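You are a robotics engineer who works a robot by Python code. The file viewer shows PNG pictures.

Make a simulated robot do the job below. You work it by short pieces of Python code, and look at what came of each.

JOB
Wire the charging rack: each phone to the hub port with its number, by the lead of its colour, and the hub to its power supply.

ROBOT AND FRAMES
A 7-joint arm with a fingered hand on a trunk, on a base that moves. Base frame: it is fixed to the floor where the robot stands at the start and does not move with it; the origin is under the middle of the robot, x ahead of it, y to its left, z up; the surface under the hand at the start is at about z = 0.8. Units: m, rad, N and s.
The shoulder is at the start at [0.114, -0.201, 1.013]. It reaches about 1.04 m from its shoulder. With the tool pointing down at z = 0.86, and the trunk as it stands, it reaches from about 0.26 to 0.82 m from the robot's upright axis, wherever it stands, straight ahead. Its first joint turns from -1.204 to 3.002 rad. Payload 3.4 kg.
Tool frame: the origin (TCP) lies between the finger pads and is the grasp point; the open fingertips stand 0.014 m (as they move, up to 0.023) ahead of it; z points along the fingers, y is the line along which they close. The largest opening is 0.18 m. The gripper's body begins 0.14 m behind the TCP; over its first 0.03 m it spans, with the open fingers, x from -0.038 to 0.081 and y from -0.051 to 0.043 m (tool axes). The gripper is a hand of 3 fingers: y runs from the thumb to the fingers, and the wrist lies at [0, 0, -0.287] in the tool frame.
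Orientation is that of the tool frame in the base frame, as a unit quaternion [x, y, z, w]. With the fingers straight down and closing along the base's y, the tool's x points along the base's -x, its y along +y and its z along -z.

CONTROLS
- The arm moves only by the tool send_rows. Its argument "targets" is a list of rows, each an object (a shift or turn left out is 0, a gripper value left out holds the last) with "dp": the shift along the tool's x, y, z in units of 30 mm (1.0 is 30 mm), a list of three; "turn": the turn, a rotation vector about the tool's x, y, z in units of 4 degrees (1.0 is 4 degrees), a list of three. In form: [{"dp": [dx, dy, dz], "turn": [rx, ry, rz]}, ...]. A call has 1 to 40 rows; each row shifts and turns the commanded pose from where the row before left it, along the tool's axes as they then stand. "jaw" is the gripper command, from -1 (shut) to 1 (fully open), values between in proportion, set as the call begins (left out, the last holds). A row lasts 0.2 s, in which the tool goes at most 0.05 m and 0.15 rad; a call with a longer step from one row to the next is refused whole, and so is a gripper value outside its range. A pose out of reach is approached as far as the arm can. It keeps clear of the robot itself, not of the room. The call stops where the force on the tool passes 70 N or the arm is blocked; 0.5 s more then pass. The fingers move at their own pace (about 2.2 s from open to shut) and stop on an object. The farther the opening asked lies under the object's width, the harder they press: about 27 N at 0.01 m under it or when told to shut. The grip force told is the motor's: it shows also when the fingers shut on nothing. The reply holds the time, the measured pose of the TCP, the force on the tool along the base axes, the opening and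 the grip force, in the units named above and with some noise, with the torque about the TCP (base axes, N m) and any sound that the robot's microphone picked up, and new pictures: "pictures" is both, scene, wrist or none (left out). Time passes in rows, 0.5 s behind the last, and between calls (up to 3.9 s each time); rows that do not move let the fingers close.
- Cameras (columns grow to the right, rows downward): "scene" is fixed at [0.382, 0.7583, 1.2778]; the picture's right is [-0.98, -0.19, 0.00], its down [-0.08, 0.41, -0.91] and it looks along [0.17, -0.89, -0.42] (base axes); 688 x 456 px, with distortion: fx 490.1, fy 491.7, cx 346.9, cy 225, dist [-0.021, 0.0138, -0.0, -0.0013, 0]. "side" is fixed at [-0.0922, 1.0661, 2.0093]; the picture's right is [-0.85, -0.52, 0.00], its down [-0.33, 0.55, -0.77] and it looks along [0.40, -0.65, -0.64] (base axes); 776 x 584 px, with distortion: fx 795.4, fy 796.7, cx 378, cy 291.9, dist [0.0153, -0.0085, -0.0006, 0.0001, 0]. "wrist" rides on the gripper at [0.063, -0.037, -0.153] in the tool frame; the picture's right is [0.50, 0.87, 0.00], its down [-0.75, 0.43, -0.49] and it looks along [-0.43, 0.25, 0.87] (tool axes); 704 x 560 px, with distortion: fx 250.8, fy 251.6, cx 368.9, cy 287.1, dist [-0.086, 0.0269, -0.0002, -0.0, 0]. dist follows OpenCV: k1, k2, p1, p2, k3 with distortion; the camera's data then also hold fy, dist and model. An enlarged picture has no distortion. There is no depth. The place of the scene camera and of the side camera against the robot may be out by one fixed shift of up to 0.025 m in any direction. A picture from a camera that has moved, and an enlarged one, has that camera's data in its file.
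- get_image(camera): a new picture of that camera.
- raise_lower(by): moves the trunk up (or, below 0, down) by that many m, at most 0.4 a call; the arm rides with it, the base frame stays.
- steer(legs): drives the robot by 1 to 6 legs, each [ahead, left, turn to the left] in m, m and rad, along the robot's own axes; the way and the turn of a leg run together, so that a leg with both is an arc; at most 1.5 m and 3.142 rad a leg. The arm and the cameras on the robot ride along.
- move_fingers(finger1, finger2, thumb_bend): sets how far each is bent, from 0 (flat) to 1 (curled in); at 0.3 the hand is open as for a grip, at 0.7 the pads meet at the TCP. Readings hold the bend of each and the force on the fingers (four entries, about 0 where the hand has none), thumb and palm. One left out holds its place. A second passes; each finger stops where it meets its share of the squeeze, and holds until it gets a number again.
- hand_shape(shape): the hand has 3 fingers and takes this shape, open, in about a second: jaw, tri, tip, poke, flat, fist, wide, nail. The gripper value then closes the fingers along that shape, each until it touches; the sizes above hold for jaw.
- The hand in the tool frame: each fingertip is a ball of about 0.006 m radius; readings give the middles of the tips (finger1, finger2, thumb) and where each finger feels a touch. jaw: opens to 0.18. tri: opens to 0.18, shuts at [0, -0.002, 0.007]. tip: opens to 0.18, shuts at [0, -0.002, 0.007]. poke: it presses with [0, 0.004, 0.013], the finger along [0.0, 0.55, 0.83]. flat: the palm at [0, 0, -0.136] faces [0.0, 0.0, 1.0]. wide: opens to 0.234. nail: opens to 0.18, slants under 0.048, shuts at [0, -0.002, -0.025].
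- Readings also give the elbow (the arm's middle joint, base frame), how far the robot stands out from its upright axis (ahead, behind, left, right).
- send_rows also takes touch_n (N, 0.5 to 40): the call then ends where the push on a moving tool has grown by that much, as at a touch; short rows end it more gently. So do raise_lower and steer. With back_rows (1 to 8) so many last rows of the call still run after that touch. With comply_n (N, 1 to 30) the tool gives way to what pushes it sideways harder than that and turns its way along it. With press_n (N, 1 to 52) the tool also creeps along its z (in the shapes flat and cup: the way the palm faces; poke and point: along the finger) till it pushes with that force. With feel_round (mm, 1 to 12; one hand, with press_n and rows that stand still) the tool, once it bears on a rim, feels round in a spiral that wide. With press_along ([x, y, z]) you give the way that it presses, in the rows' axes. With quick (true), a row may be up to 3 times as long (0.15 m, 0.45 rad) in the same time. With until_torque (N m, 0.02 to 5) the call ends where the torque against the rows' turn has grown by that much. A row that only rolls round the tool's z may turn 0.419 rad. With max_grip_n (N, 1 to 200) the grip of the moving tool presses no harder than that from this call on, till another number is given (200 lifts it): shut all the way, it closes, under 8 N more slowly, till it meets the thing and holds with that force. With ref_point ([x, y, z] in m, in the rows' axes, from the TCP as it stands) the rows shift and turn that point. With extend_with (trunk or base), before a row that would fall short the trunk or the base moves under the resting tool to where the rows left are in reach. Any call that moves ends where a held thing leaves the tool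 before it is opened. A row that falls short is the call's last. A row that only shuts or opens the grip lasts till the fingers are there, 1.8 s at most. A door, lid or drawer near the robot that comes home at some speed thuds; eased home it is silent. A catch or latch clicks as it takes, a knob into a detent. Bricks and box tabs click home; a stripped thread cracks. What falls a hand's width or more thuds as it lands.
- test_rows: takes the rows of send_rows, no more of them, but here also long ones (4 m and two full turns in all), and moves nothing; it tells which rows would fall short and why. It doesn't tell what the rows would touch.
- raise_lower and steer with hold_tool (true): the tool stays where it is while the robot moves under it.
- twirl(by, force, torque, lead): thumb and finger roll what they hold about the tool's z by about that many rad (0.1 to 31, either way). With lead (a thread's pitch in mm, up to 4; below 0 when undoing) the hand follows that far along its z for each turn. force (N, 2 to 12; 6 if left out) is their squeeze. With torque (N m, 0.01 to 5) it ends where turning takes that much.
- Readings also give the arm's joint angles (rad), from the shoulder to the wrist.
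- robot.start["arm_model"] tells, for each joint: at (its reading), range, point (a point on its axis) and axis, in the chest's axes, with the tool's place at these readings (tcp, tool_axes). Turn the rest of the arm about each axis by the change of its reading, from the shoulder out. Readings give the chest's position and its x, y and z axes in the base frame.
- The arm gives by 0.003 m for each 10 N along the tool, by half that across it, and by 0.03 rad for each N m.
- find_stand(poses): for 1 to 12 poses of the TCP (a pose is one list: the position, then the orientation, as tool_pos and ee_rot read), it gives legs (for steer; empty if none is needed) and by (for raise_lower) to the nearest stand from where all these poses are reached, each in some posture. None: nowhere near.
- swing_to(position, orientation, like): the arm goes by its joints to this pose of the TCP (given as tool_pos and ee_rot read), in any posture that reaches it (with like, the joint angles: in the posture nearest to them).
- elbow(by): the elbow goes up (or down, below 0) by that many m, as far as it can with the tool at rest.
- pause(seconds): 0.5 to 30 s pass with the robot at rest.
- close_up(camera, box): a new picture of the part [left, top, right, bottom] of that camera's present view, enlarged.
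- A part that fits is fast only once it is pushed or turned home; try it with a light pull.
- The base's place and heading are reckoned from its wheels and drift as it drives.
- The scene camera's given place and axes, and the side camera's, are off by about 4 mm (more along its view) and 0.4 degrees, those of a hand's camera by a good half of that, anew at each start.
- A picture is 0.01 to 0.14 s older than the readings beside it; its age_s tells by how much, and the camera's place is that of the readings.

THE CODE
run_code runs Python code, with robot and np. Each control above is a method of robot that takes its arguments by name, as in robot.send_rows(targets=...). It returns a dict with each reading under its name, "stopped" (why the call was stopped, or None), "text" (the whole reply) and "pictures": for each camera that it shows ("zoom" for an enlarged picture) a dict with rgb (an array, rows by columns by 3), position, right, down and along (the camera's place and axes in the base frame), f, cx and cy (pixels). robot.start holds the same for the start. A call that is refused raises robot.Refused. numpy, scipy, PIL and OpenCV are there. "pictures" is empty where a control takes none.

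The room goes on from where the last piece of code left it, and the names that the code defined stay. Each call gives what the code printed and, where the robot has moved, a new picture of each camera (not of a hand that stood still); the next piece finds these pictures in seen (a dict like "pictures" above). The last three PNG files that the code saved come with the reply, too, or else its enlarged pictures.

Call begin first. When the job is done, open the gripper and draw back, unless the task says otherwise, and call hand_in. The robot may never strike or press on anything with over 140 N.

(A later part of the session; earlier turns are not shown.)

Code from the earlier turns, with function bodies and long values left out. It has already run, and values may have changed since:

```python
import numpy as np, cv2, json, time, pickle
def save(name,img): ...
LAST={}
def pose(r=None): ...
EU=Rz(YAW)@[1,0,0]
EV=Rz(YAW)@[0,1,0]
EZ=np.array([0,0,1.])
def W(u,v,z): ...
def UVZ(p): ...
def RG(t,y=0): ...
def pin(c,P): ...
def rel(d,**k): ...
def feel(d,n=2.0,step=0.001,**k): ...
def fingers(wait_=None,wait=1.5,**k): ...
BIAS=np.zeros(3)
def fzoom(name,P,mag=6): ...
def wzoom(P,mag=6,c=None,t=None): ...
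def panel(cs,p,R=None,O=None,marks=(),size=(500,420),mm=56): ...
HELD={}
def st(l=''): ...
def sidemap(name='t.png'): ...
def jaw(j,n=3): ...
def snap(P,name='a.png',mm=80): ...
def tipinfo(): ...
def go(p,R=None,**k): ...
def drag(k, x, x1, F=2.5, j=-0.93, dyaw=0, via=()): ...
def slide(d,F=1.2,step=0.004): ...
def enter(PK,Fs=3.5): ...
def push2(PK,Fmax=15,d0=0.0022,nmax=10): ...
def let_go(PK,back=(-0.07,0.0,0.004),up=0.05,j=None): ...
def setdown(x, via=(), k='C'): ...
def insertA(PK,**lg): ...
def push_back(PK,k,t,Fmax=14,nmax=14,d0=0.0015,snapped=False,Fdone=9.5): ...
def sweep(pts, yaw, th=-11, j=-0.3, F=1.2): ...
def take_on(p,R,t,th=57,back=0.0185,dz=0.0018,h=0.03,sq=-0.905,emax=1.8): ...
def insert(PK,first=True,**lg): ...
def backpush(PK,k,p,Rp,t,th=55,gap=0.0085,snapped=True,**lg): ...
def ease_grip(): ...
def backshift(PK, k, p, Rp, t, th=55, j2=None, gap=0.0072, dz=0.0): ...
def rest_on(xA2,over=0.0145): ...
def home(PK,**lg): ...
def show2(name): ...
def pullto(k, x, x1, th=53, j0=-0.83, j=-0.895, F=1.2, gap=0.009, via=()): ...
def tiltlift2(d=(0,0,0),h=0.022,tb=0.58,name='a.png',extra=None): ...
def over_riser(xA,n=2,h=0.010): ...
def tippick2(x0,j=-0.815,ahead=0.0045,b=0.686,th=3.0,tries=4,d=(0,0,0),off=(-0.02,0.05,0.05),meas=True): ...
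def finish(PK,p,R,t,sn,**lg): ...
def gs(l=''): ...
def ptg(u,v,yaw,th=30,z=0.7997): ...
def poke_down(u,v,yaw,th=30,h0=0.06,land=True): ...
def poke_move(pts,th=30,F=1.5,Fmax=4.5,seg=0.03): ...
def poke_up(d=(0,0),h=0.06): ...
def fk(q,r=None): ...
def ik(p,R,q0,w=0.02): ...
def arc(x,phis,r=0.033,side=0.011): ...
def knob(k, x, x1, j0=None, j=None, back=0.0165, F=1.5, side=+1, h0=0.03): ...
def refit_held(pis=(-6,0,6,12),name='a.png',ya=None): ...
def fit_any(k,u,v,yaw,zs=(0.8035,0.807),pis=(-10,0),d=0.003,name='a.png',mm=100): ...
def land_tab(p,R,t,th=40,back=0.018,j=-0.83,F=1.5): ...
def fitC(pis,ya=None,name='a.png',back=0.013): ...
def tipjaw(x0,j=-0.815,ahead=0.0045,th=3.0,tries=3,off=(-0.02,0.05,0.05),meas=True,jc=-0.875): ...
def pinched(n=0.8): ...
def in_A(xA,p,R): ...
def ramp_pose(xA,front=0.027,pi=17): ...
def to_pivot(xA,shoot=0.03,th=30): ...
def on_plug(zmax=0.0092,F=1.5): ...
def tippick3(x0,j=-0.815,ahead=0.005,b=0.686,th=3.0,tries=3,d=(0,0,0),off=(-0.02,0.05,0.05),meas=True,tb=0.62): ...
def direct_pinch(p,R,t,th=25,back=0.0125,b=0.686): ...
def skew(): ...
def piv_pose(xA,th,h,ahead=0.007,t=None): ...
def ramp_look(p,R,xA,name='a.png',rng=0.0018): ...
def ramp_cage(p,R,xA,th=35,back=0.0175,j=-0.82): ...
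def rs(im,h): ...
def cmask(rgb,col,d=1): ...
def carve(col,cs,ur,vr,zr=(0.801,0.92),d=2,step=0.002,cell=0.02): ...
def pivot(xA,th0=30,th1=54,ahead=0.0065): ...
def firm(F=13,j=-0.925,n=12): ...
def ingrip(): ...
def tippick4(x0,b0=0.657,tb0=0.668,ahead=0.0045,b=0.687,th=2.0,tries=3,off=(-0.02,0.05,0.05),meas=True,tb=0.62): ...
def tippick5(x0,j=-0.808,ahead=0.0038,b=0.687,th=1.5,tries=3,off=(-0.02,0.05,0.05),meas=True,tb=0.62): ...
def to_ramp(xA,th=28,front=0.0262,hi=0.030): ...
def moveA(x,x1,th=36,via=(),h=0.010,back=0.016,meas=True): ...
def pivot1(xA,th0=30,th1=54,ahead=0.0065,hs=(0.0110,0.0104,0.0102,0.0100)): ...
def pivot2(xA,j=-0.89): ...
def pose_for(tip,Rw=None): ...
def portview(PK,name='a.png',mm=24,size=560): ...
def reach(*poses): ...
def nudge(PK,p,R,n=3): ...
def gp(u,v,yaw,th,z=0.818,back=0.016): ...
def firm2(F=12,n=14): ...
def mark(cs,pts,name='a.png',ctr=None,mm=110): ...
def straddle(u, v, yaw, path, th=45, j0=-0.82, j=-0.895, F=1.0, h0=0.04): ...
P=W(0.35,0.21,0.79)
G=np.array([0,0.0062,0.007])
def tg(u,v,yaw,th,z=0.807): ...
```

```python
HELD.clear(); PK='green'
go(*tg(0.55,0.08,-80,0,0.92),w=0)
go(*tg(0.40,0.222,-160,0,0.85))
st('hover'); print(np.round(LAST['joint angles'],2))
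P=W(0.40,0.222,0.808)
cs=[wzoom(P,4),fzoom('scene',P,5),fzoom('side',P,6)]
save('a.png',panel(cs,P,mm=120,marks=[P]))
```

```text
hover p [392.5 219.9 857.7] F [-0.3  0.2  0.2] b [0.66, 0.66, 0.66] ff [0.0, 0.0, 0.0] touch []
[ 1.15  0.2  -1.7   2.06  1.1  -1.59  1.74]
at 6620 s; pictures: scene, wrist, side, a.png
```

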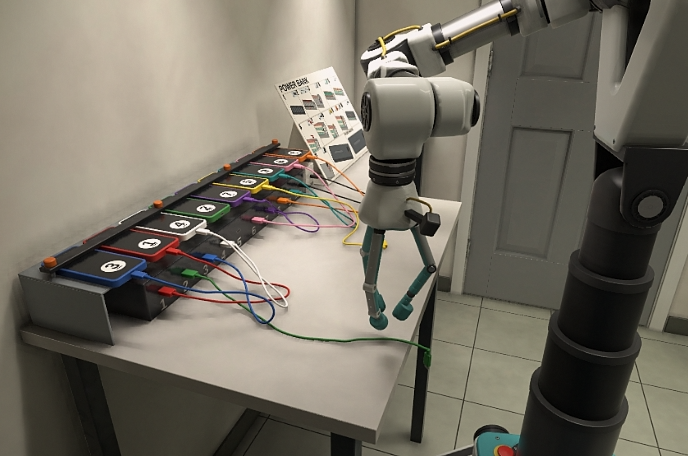

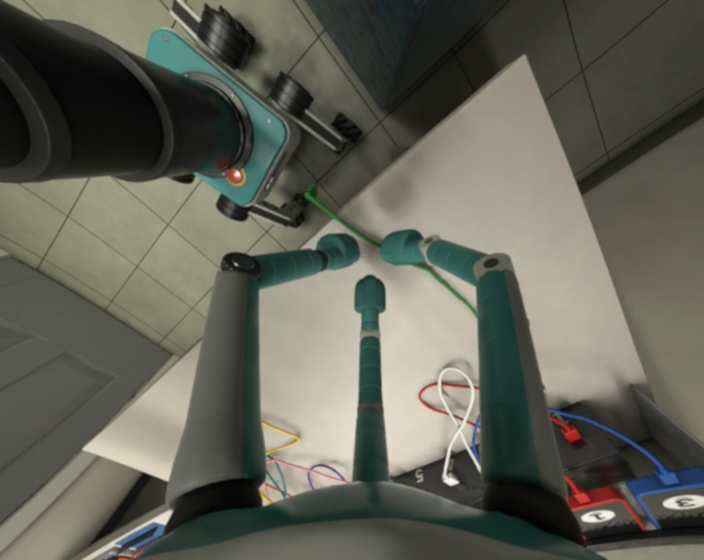

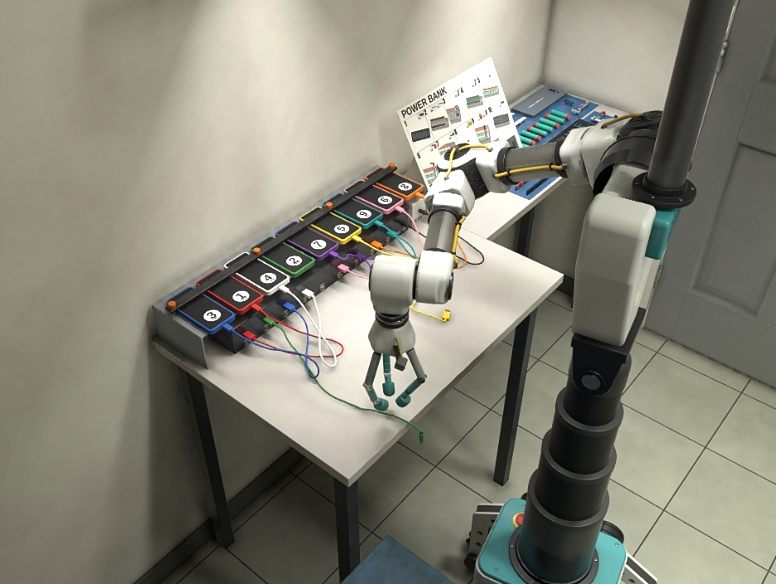

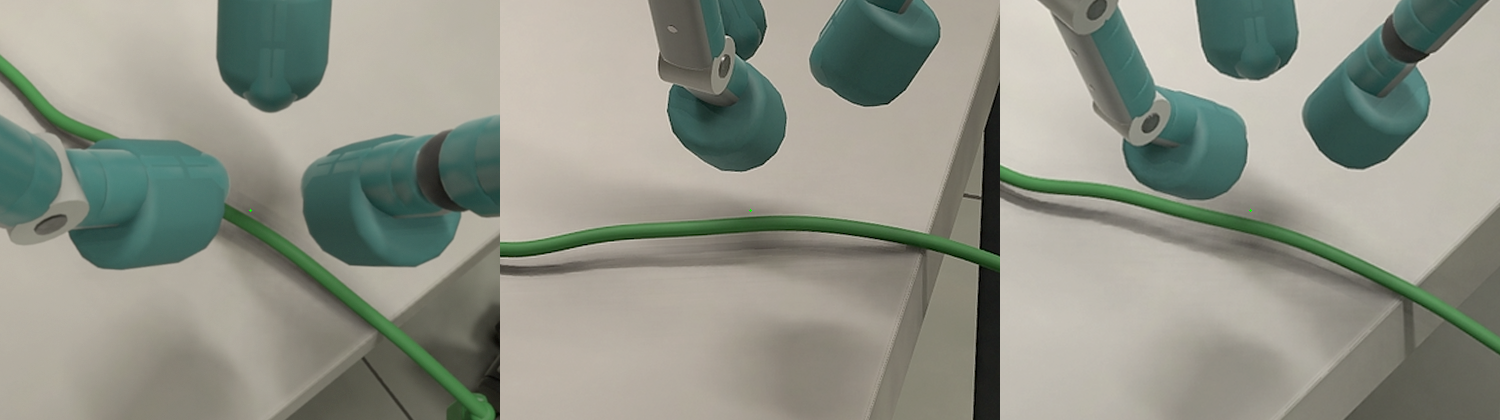

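```python
def greenness(c):
    a=c['rgb'].astype(np.float32); g=(a[...,1]-0.5*(a[...,0]+a[...,2]))/(a.sum(2)/3+10); g=np.where(a[...,1]-a[...,2]>0.25*a[...,1],g,0)
    m=(g>0.3).astype(np.uint8); return cv2.distanceTransform(m,cv2.DIST_L2,5)-cv2.distanceTransform(1-m,cv2.DIST_L2,5)
def trace(cs,us,v0,vr=0.02,zs=np.arange(0.800,0.822,0.0004)):
    Ds=[greenness(c) for c in cs]; out=[]
    for u in us:
        V,Zz=np.meshgrid(np.arange(v0-vr,v0+vr,0.0004),zs); Pw=u*EU[None]+V.reshape(-1,1)*EV+Zz.reshape(-1,1)*EZ+(W(0,0,0))
        s=0
        for c,D in zip(cs,Ds):
            q,dep=pin(c,Pw); ok=(q[:,0]>0)&(q[:,0]<D.shape[1]-1)&(q[:,1]>0)&(q[:,1]<D.shape[0]-1)
            d=np.where(ok,D[np.clip(q[:,1].astype(int),0,D.shape[0]-1),np.clip(q[:,0].astype(int),0,D.shape[1]-1)],-50)*dep/c['f']*1000
            s=s+d
        i=np.argmax(s); out.append((u,V.ravel()[i],Zz.ravel()[i],s[i]/len(cs)))
    return np.array(out)
print(np.round(trace(cs,np.arange(0.36,0.41,0.005),0.22)*[1000,1000,1000,1],1))
print(np.round(np.array([UVZ(W(0,0,0)+a)-UVZ(W(0,0,0)) for a in pose()[1].T]),2))
```

```text
[[360.  212.  800.    1.6]
 [365.  213.6 801.2   1.6]
 [370.  215.2 802.8   1.6]
 [375.  216.4 803.2   1.6]
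 [380.  218.  804.    1.6]
 [385.  218.8 804.    1.6]
 [390.  220.8 804.8   1.6]
 [395.  222.4 804.8   1.6]
 [400.  224.4 804.8   1.6]
 [405.  225.6 804.    1.3]]
[[-0.35  0.94  0.  ]
 [ 0.94  0.35 -0.01]
 [-0.01  0.   -1.  ]]
at 6620 s; pictures: none, as the robot has not moved
```

```python
for th in (0,15,25):
    print(th,reach(tg(0.395,0.2224,-162,th,0.85),tg(0.395,0.2224,-162,th),tg(0.395,0.2224,-162,th,0.87),tg(0.50,0.12,-110,th,0.87),tg(0.53,0.09,-70,th,0.87),tg(0.51,0.13,-70,th,0.81))[:140])
jaw(-0.83); fingers(thumb_bend=0.6,wait=0.5)
th=20
go(*tg(0.395,0.2224,-162,th,0.84))
go(*tg(0.395,0.2224,-162,th,0.818),step=0.004,touch_n=3)
st('over '+tipinfo()); print(np.round(np.array(LAST['fingertips'])*1000,1))
P=W(0.395,0.2224,0.805); snap(P,'a.png',70)
```

```text
0 every row is in reach
15 every row is in reach
25 every row is in reach
over x [ 12.9 -12.4] h [18.7 17.7] p [391.5 223.6 826.6] F [-0.2 -0.   0.4] b [0.67, 0.67, 0.6] ff [0.1, 0.1, 0.0] touch []
[[ 12.9   7.5   6. ]
 [-12.4   7.    7.3]
 [  0.2 -29.5   7.8]]
at 6626 s; pictures: scene, wrist, side, a.png
```

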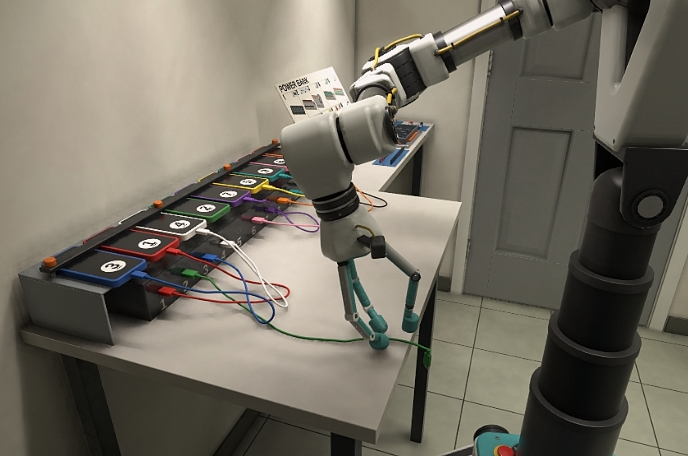

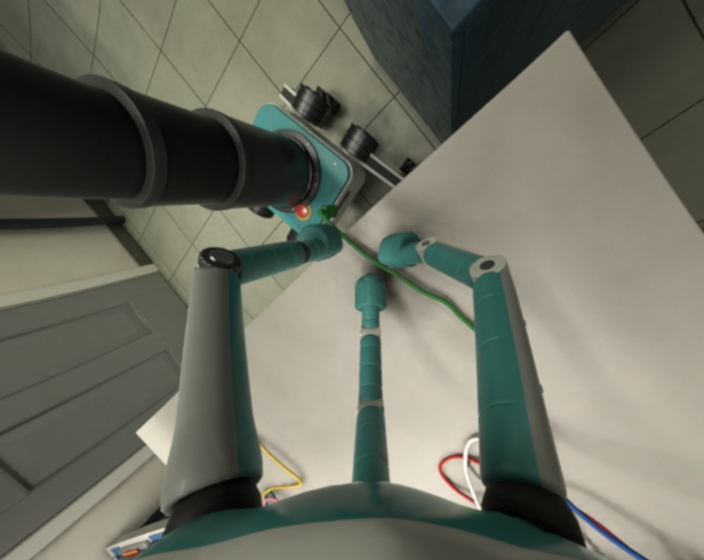

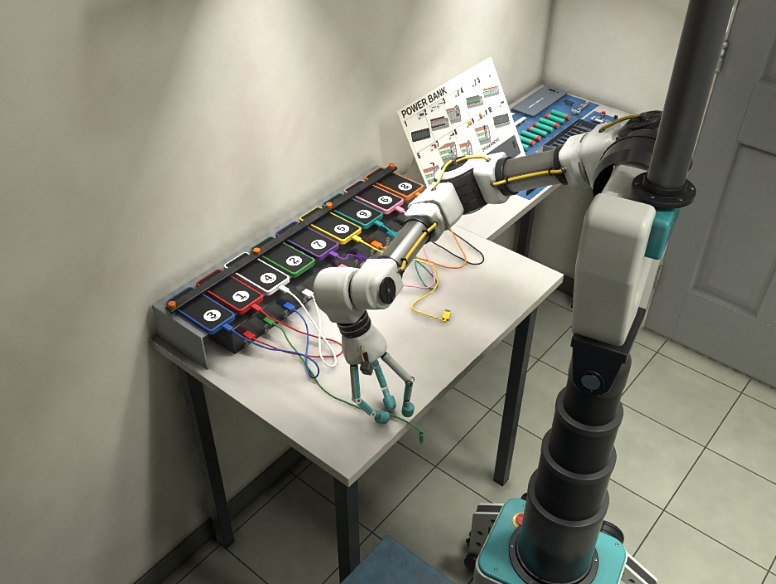

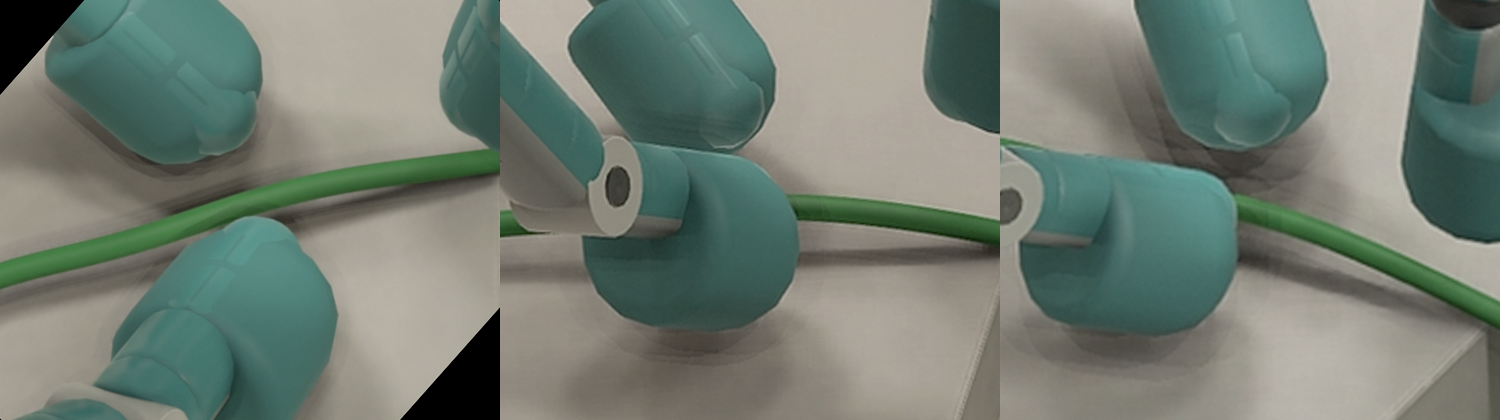

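```python
feel([0,0,-0.016],1.5); st('down '+tipinfo())
for m in range(3):
    if max(LAST['finger forces'][:2])<0.6: break
    rel([0,0,0.0004],lrn=False)
st('eased '+tipinfo())
fingers(finger1=0.70,finger2=0.70,wait=1.0); st('closed '+tipinfo()); print(np.round(np.array(LAST['fingertips'])*1000,1))
snap(P,'a.png',70)
```

```text
down x [ 12.9 -12.7] h [9.9 8.9] p [391.6 220.6 817.8] F [0.1 0.6 0.5] b [0.67, 0.67, 0.6] ff [0.0, 0.4, 0.0] touch [None, [-9.0, 9.6, 14.4], None]
eased x [ 12.9 -12.7] h [9.9 8.9] p [391.6 220.6 817.8] F [0.1 0.6 0.5] b [0.67, 0.67, 0.6] ff [0.0, 0.4, 0.0] touch [None, [-9.0, 9.6, 14.4], None]
closed x [ 7.  -7.6] h [10.2  9.8] p [391.6 220.6 817.8] F [0.1 0.  0.1] b [0.69, 0.69, 0.6] ff [0.0, 0.0, 0.0] touch []
[[  7.    2.5   7.5]
 [ -7.6   3.2   7.7]
 [  0.2 -29.5   7.8]]
at 6632 s; pictures: scene, wrist, side, a.png
```

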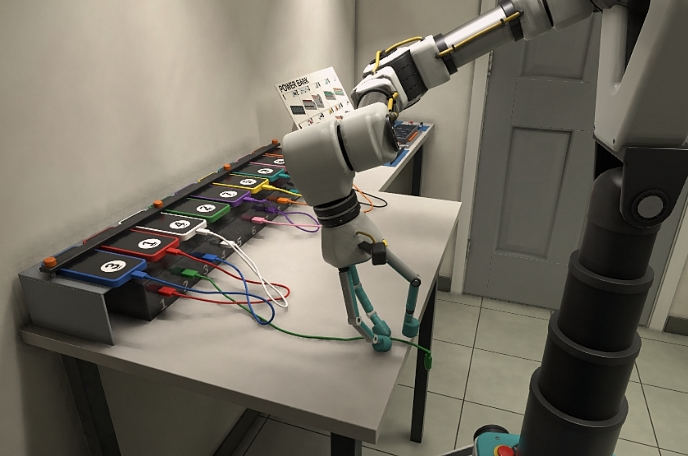

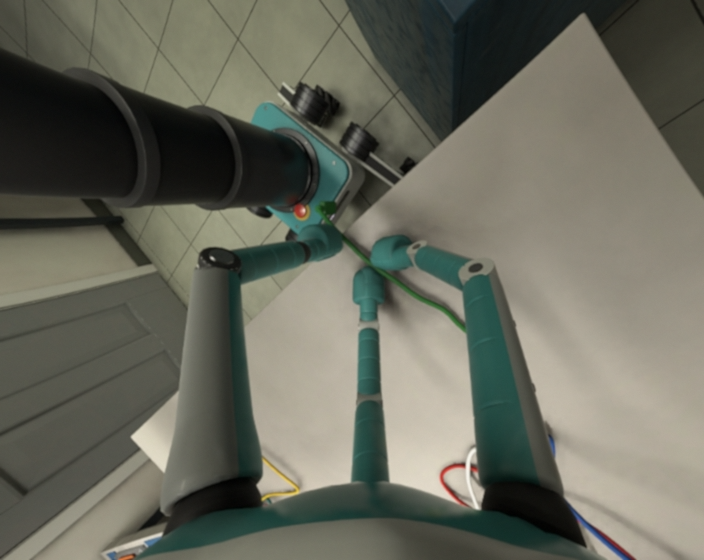

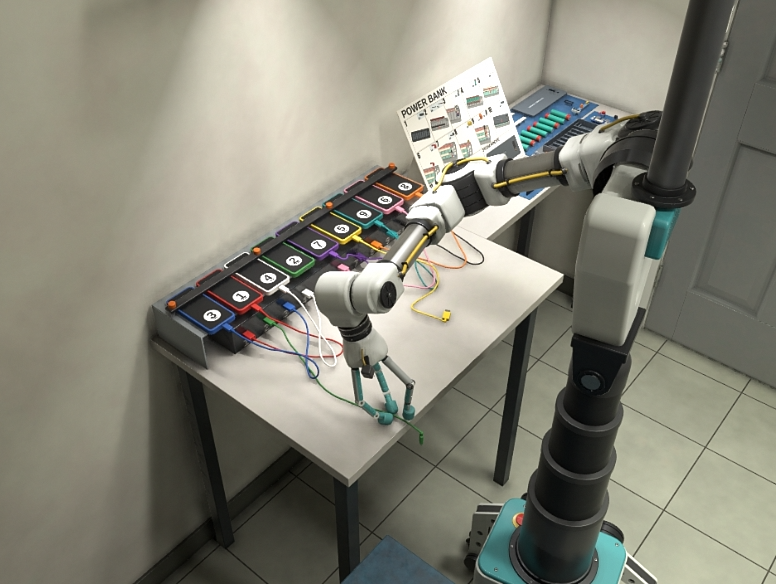

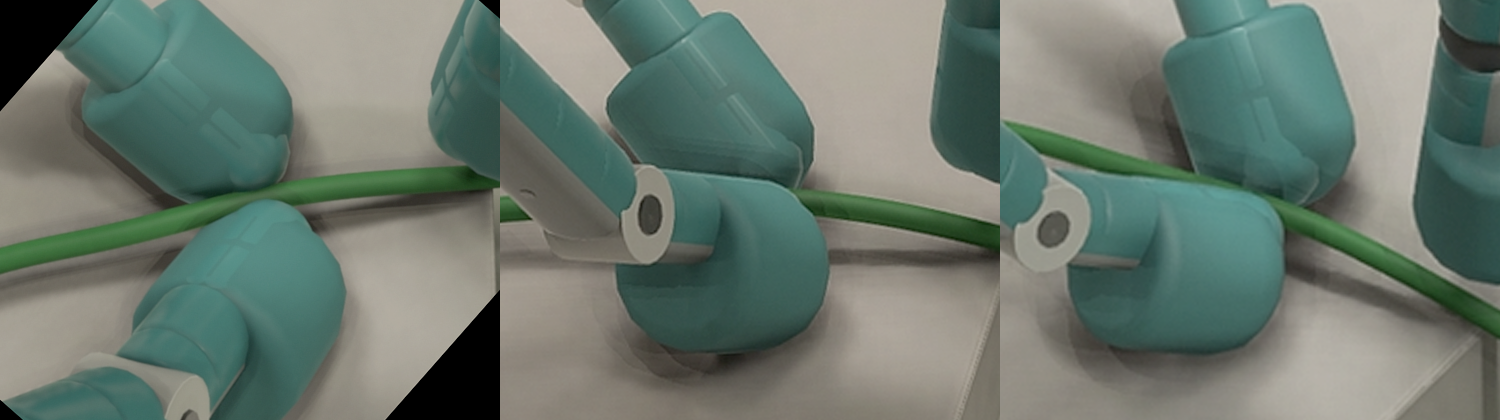

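```python
feel([0,0,-0.003],1.2); st('down '+tipinfo())
fingers(finger1=0.725,finger2=0.725,wait=1.0); st('closed '+tipinfo()); print(np.round(np.array(LAST['fingertips'])*1000,1))
rel([0,0,0.006],step=0.002,lrn=False,soft=True); st('up '+tipinfo())
snap(P,'a.png',70)
```

```text
down x [ 6.5 -7.6] h [8.3 8.1] p [391.7 220.5 816.1] F [-0.   0.3  0.4] b [0.69, 0.69, 0.6] ff [0.0, 0.0, 0.0] touch []
closed x [ 5.2 -6.2] h [10.8 10.1] p [391.6 220.6 816.1] F [ 0.2 -0.1  0. ] b [0.7, 0.7, 0.6] ff [0.0, 0.0, 0.1] touch []
[[  5.2   0.3   5.8]
 [ -6.2   0.9   6.4]
 [  0.2 -29.5   7.8]]
up x [ 5.2 -6.2] h [17.  16.3] p [390.8 222.8 822.3] F [-0.1 -0.2 -0.3] b [0.7, 0.7, 0.6] ff [0.0, 0.0, 0.1] touch []
at 6637 s; pictures: scene, wrist, side, a.png
```

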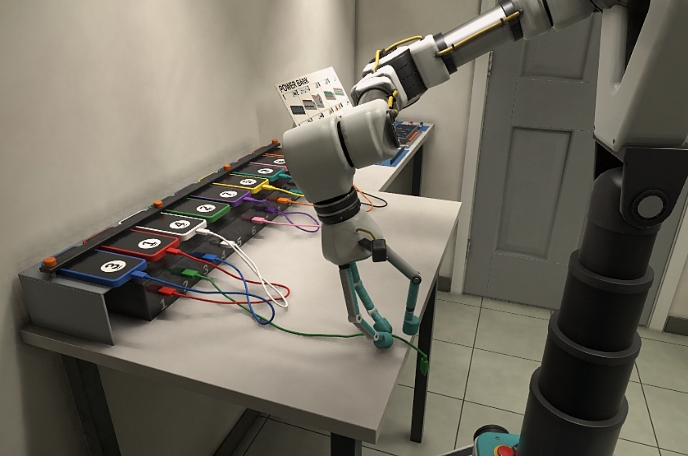

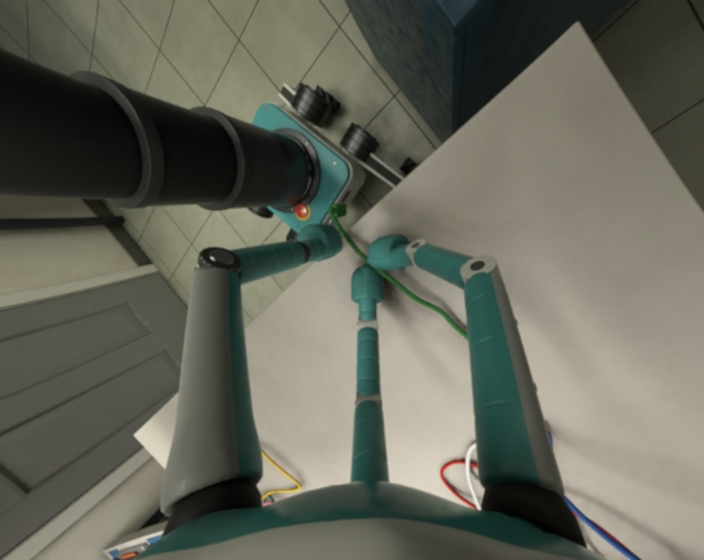

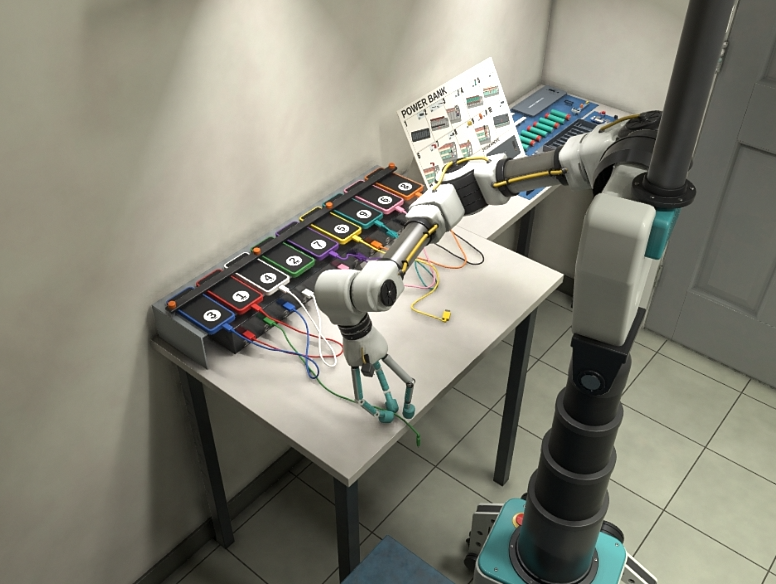

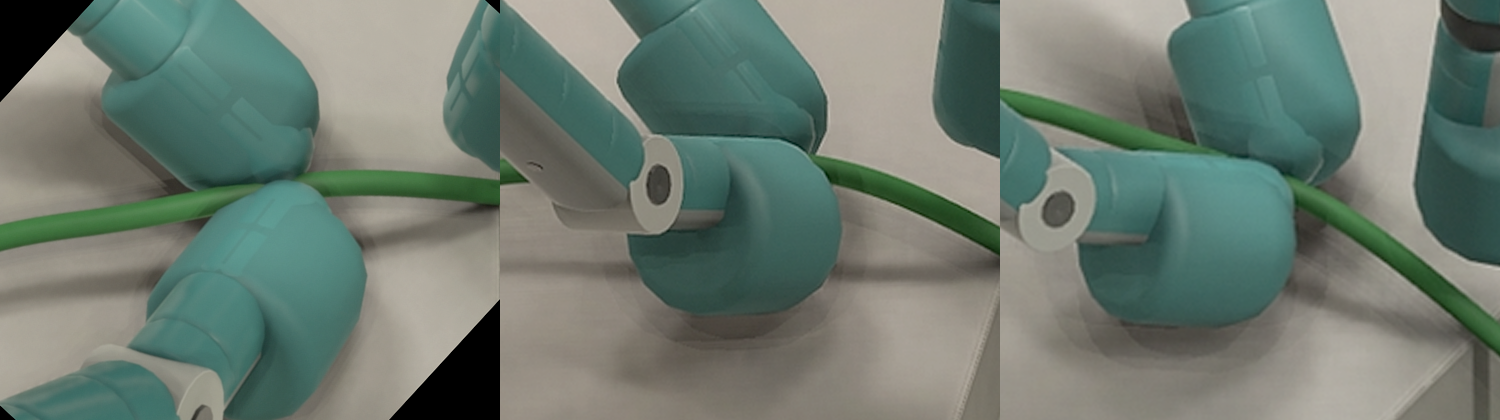

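```python
rel([0,0,0.02],step=0.003,lrn=False,soft=True); st('up '+tipinfo())
snap(P+[0,0,0.015],'a.png',140)
```

```text
up x [ 5.2 -6.2] h [37.7 37. ] p [391.2 221.6 843. ] F [0.3 0.1 0.3] b [0.7, 0.7, 0.6] ff [0.0, 0.0, 0.0] touch []
at 6640 s; pictures: scene, wrist, side, a.png
```

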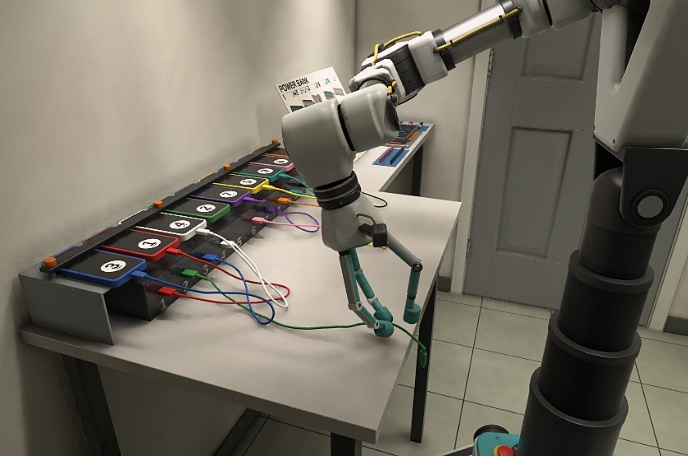

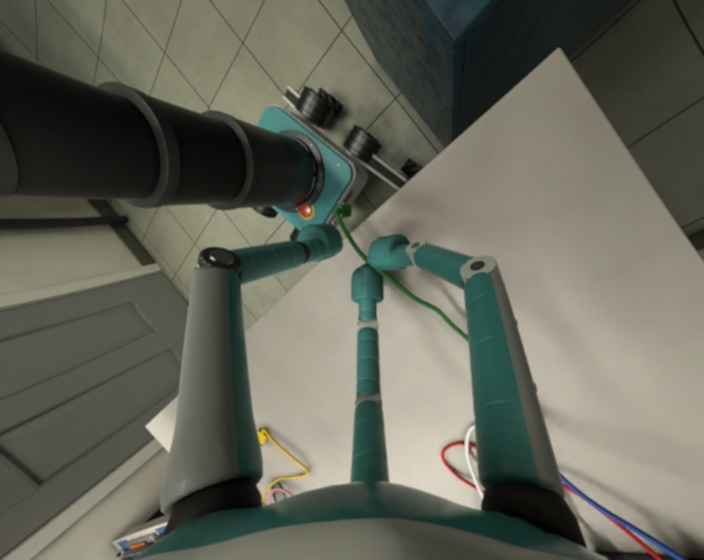

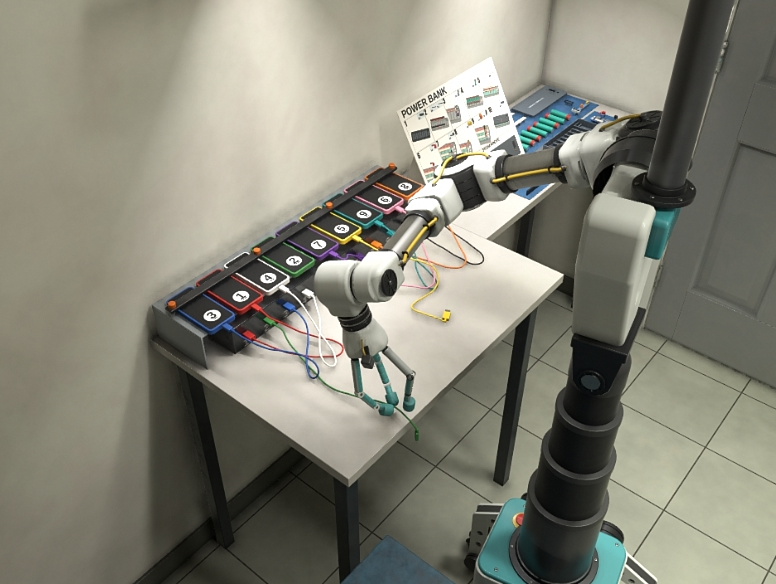

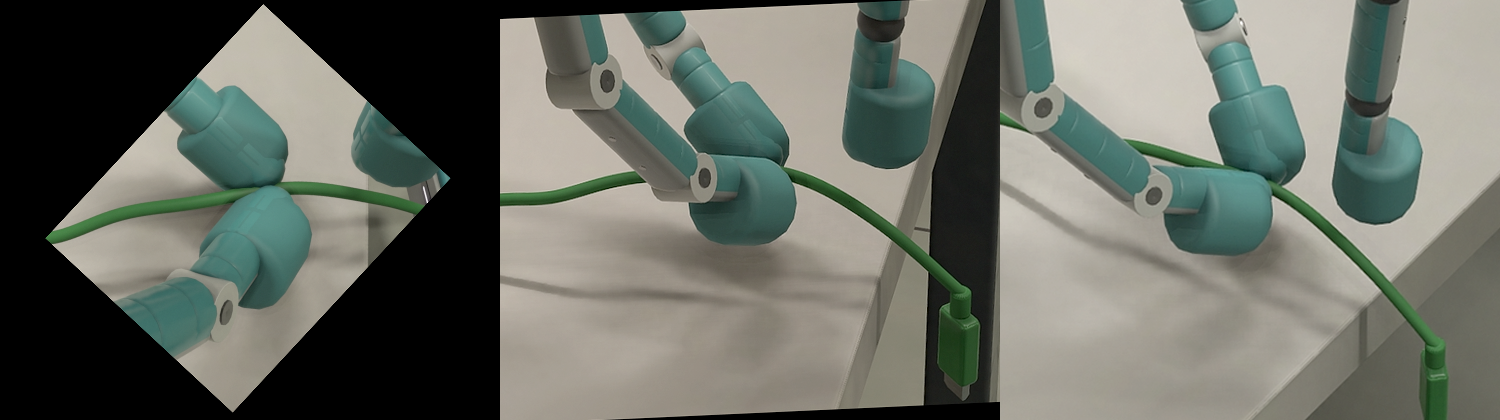

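```python
rel([0,0,0.052],step=0.004,lrn=False,soft=True); st('up '+tipinfo())
snap(W(0.36,0.21,0.84),'a.png',160)
```

```text
up x [ 5.7 -6.2] h [88.6 89.1] p [391.2 221.3 895.1] F [ 0.2 -0.1 -0.1] b [0.7, 0.7, 0.6] ff [0.0, 0.1, 0.0] touch []
at 6643 s; pictures: scene, wrist, side, a.png
```

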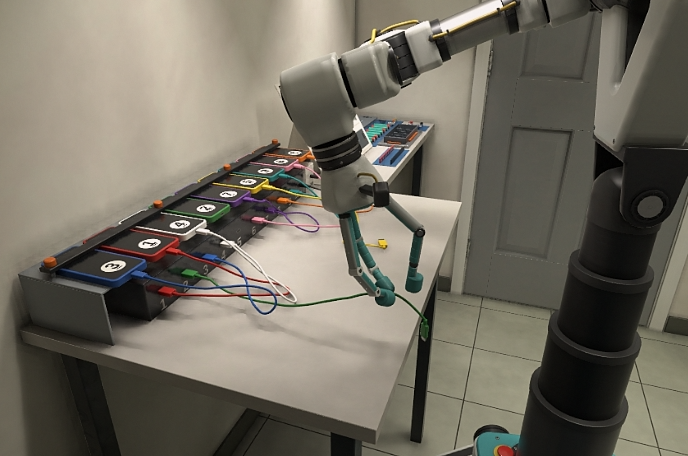

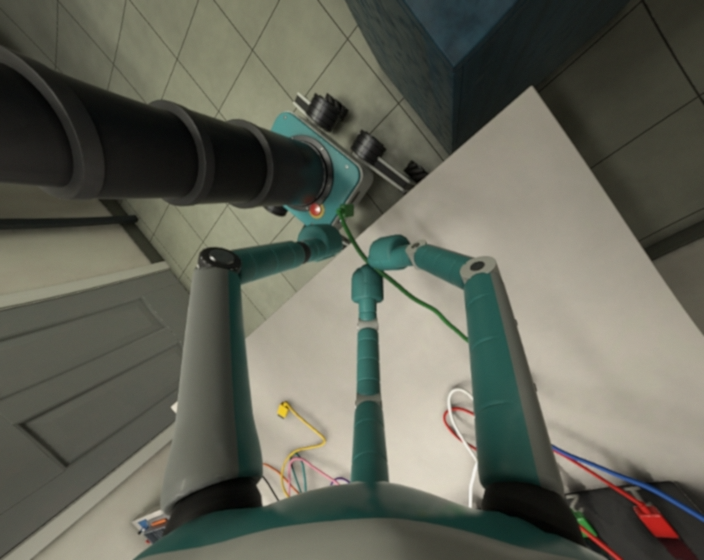

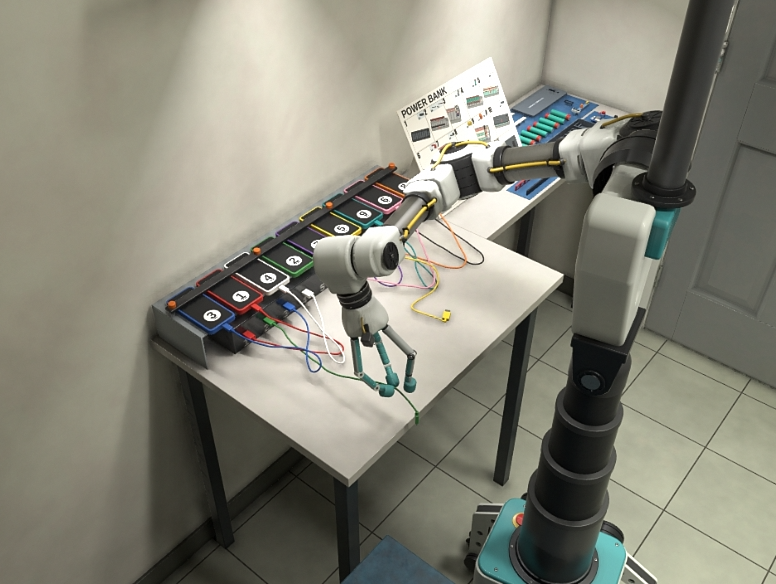

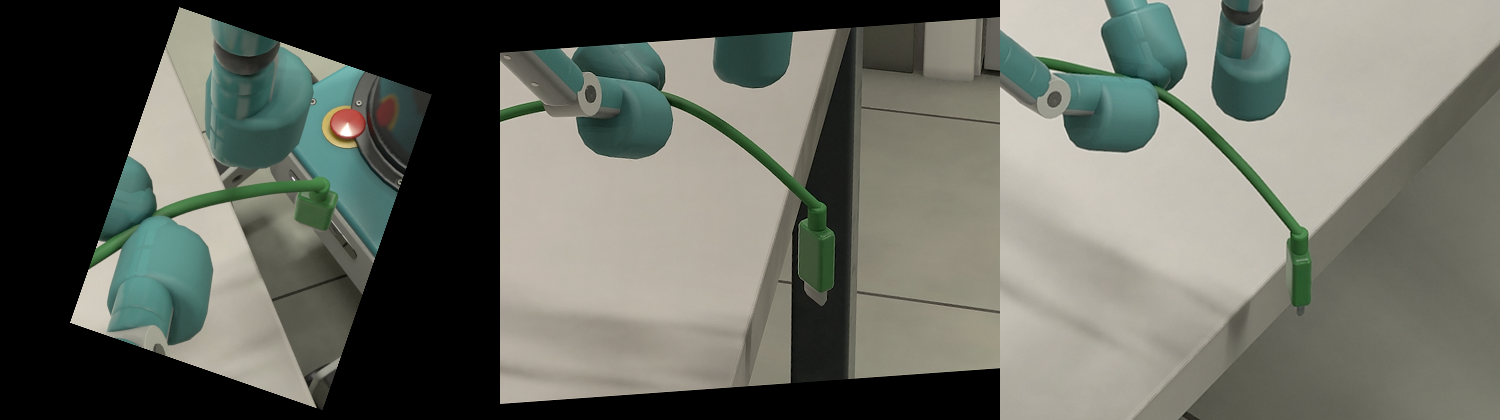

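```python
rel([0,0,0.010],step=0.004,lrn=False,soft=True,w=0)
zz=0.897
go(*tg(0.44,0.19,-145,20,zz),step=0.008,lrn=False,soft=True,w=0)
go(*tg(0.49,0.13,-110,20,zz),step=0.008,lrn=False,soft=True,w=0)
go(*tg(0.537,0.079,-70,20,zz),step=0.008,lrn=False,soft=True)
st('there')
snap(W(0.55,0.04,0.84),'a.png',160)
```

```text
there p [537.6  76.6 904.8] F [0.1 0.1 0.1] b [0.7, 0.7, 0.6] ff [0.1, 0.0, 0.0] touch []
at 6652 s; pictures: scene, wrist, side, a.png
```

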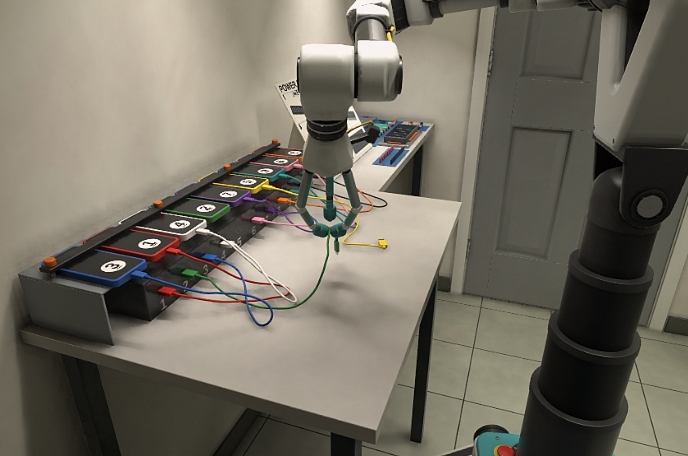

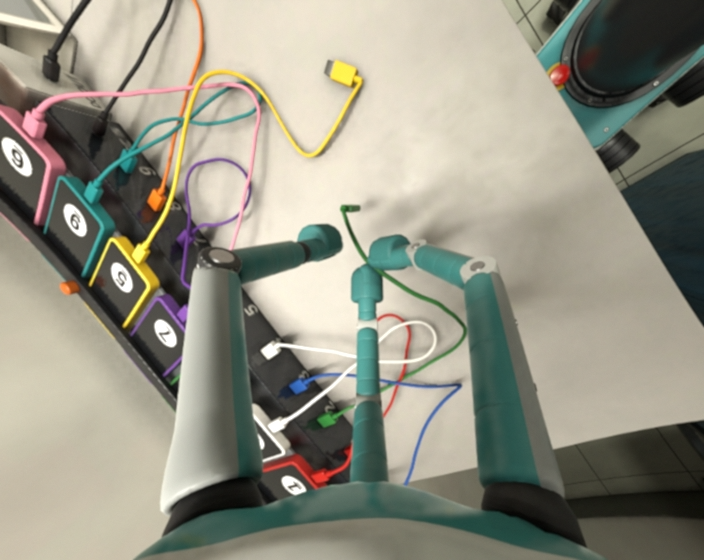

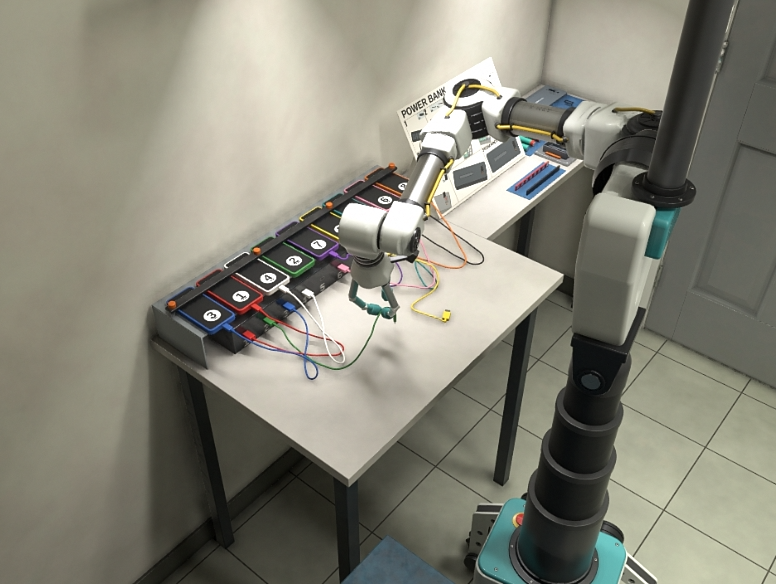

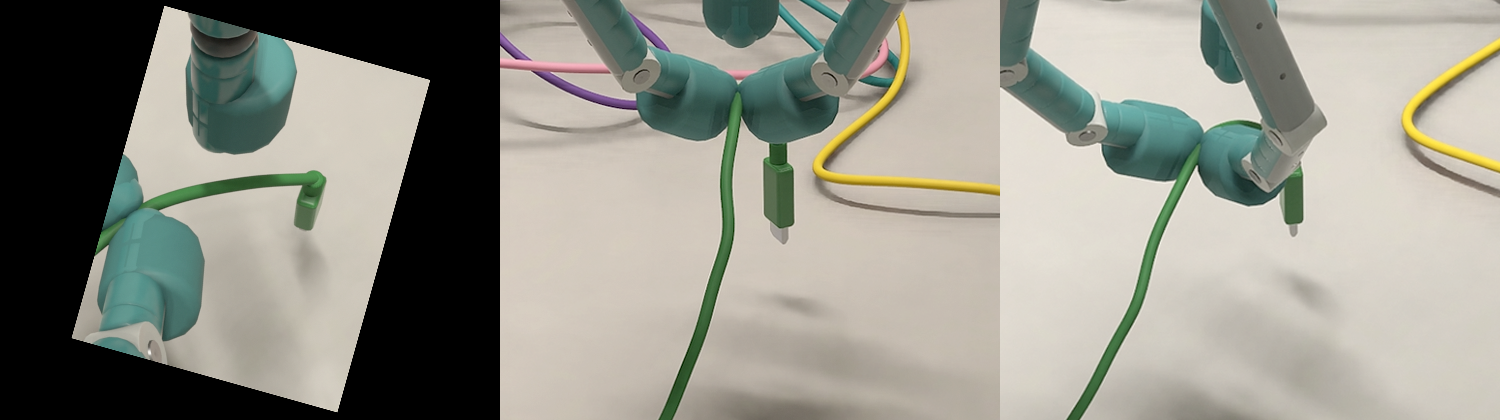

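```python
go(*tg(0.575,0.075,-70,20,zz),step=0.006,lrn=False,soft=True)
go(*tg(0.575,0.075,-70,20,0.872),step=0.003,lrn=False,soft=True)
P=W(0.58,0.025,0.815)
cs=[wzoom(P),fzoom('scene',P),fzoom('side',P)]; im1=panel(cs,P,mm=110)
go(*tg(0.548,0.075,-70,20,0.845),step=0.002,lrn=False,soft=True)
P=W(0.565,0.025,0.81)
cs=[wzoom(P),fzoom('scene',P),fzoom('side',P)]; save('a.png',np.vstack([im1,panel(cs,P,mm=110)]))
```

```text
at 6662 s; pictures: scene, wrist, side, a.png
```

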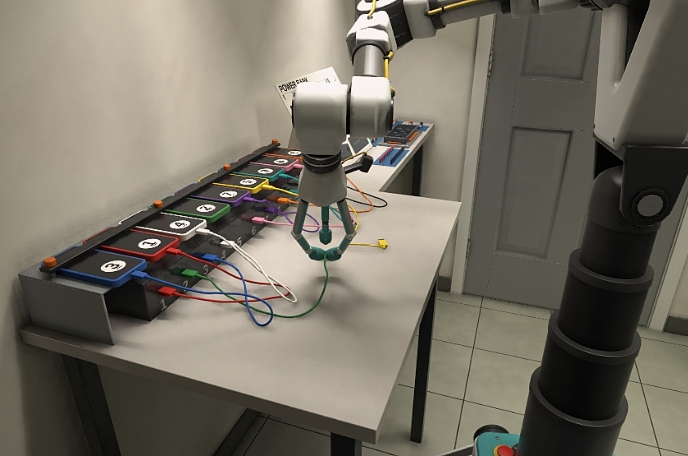

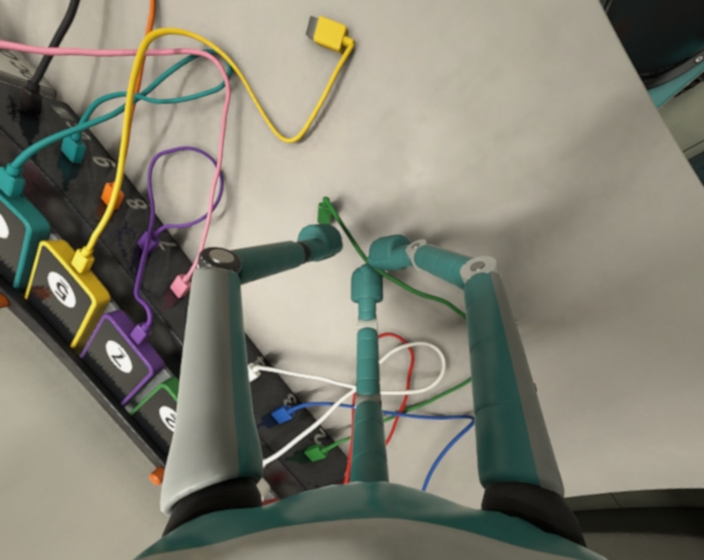

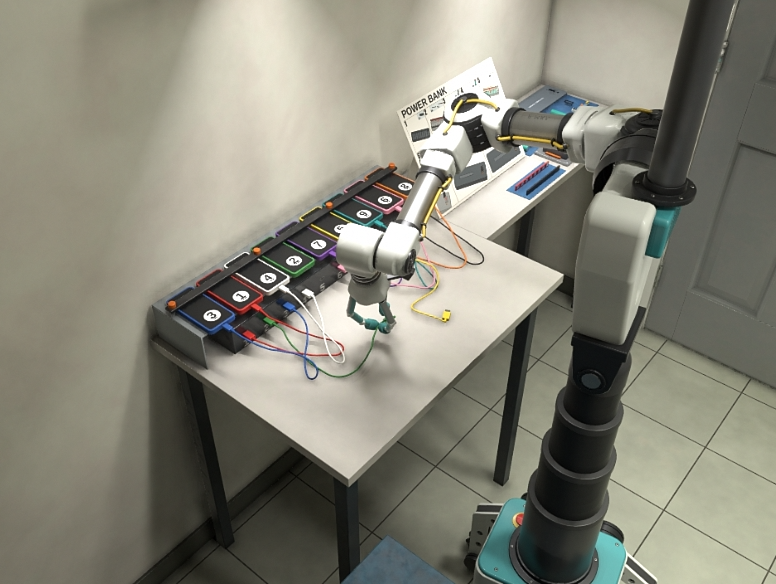

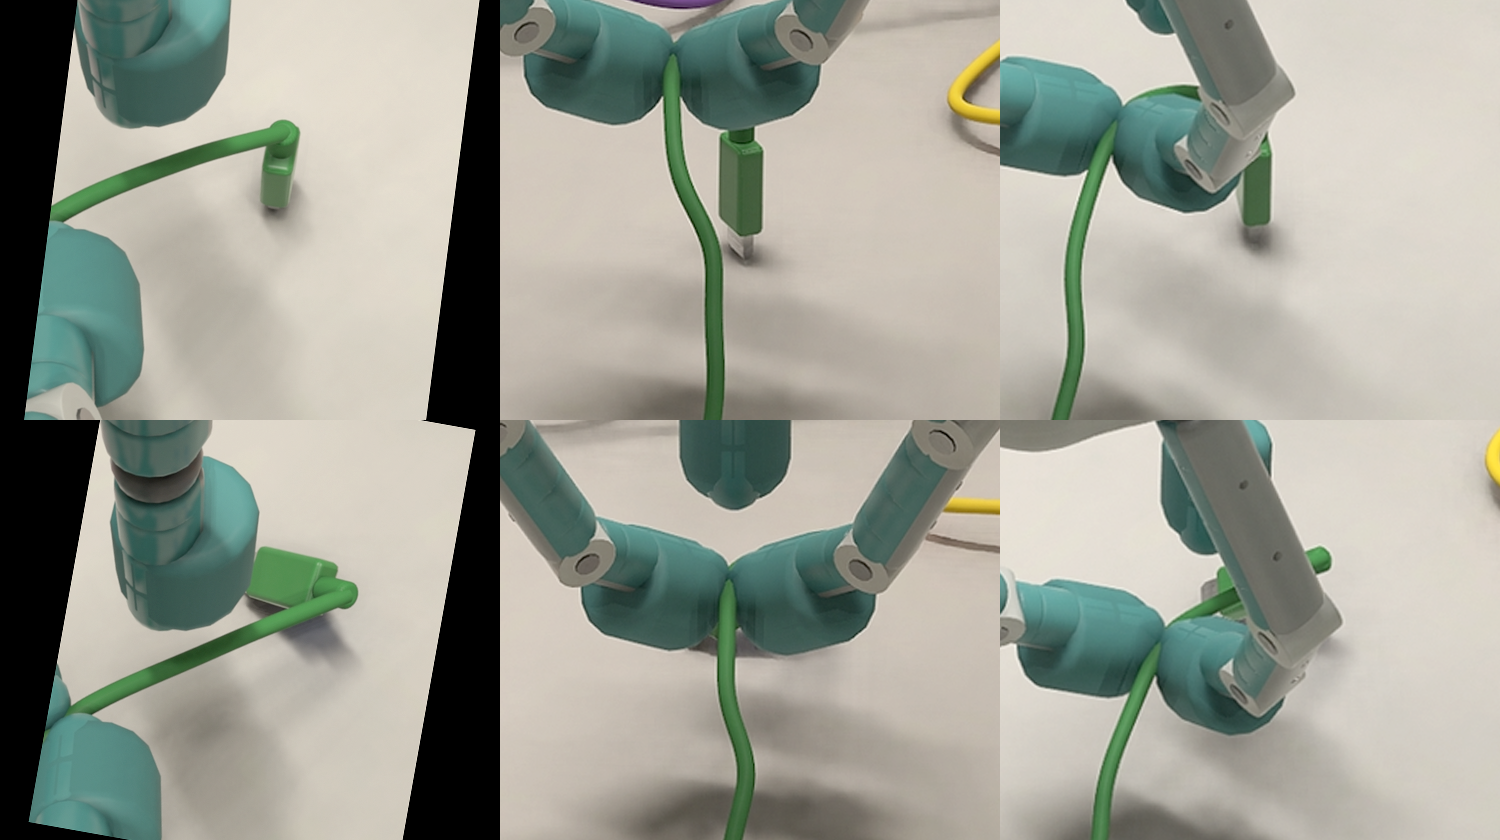

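```python
go(*tg(0.533,0.090,-66,20,0.830),step=0.002,lrn=False,soft=True,w=0)
go(*tg(0.520,0.120,-60,20,0.820),step=0.002,lrn=False,soft=True)
P=W(0.555,0.045,0.805)
cs=[wzoom(P),fzoom('scene',P),fzoom('side',P)]; save('a.png',panel(cs,P,mm=110))
```

```text
at 6670 s; pictures: scene, wrist, side, a.png
```

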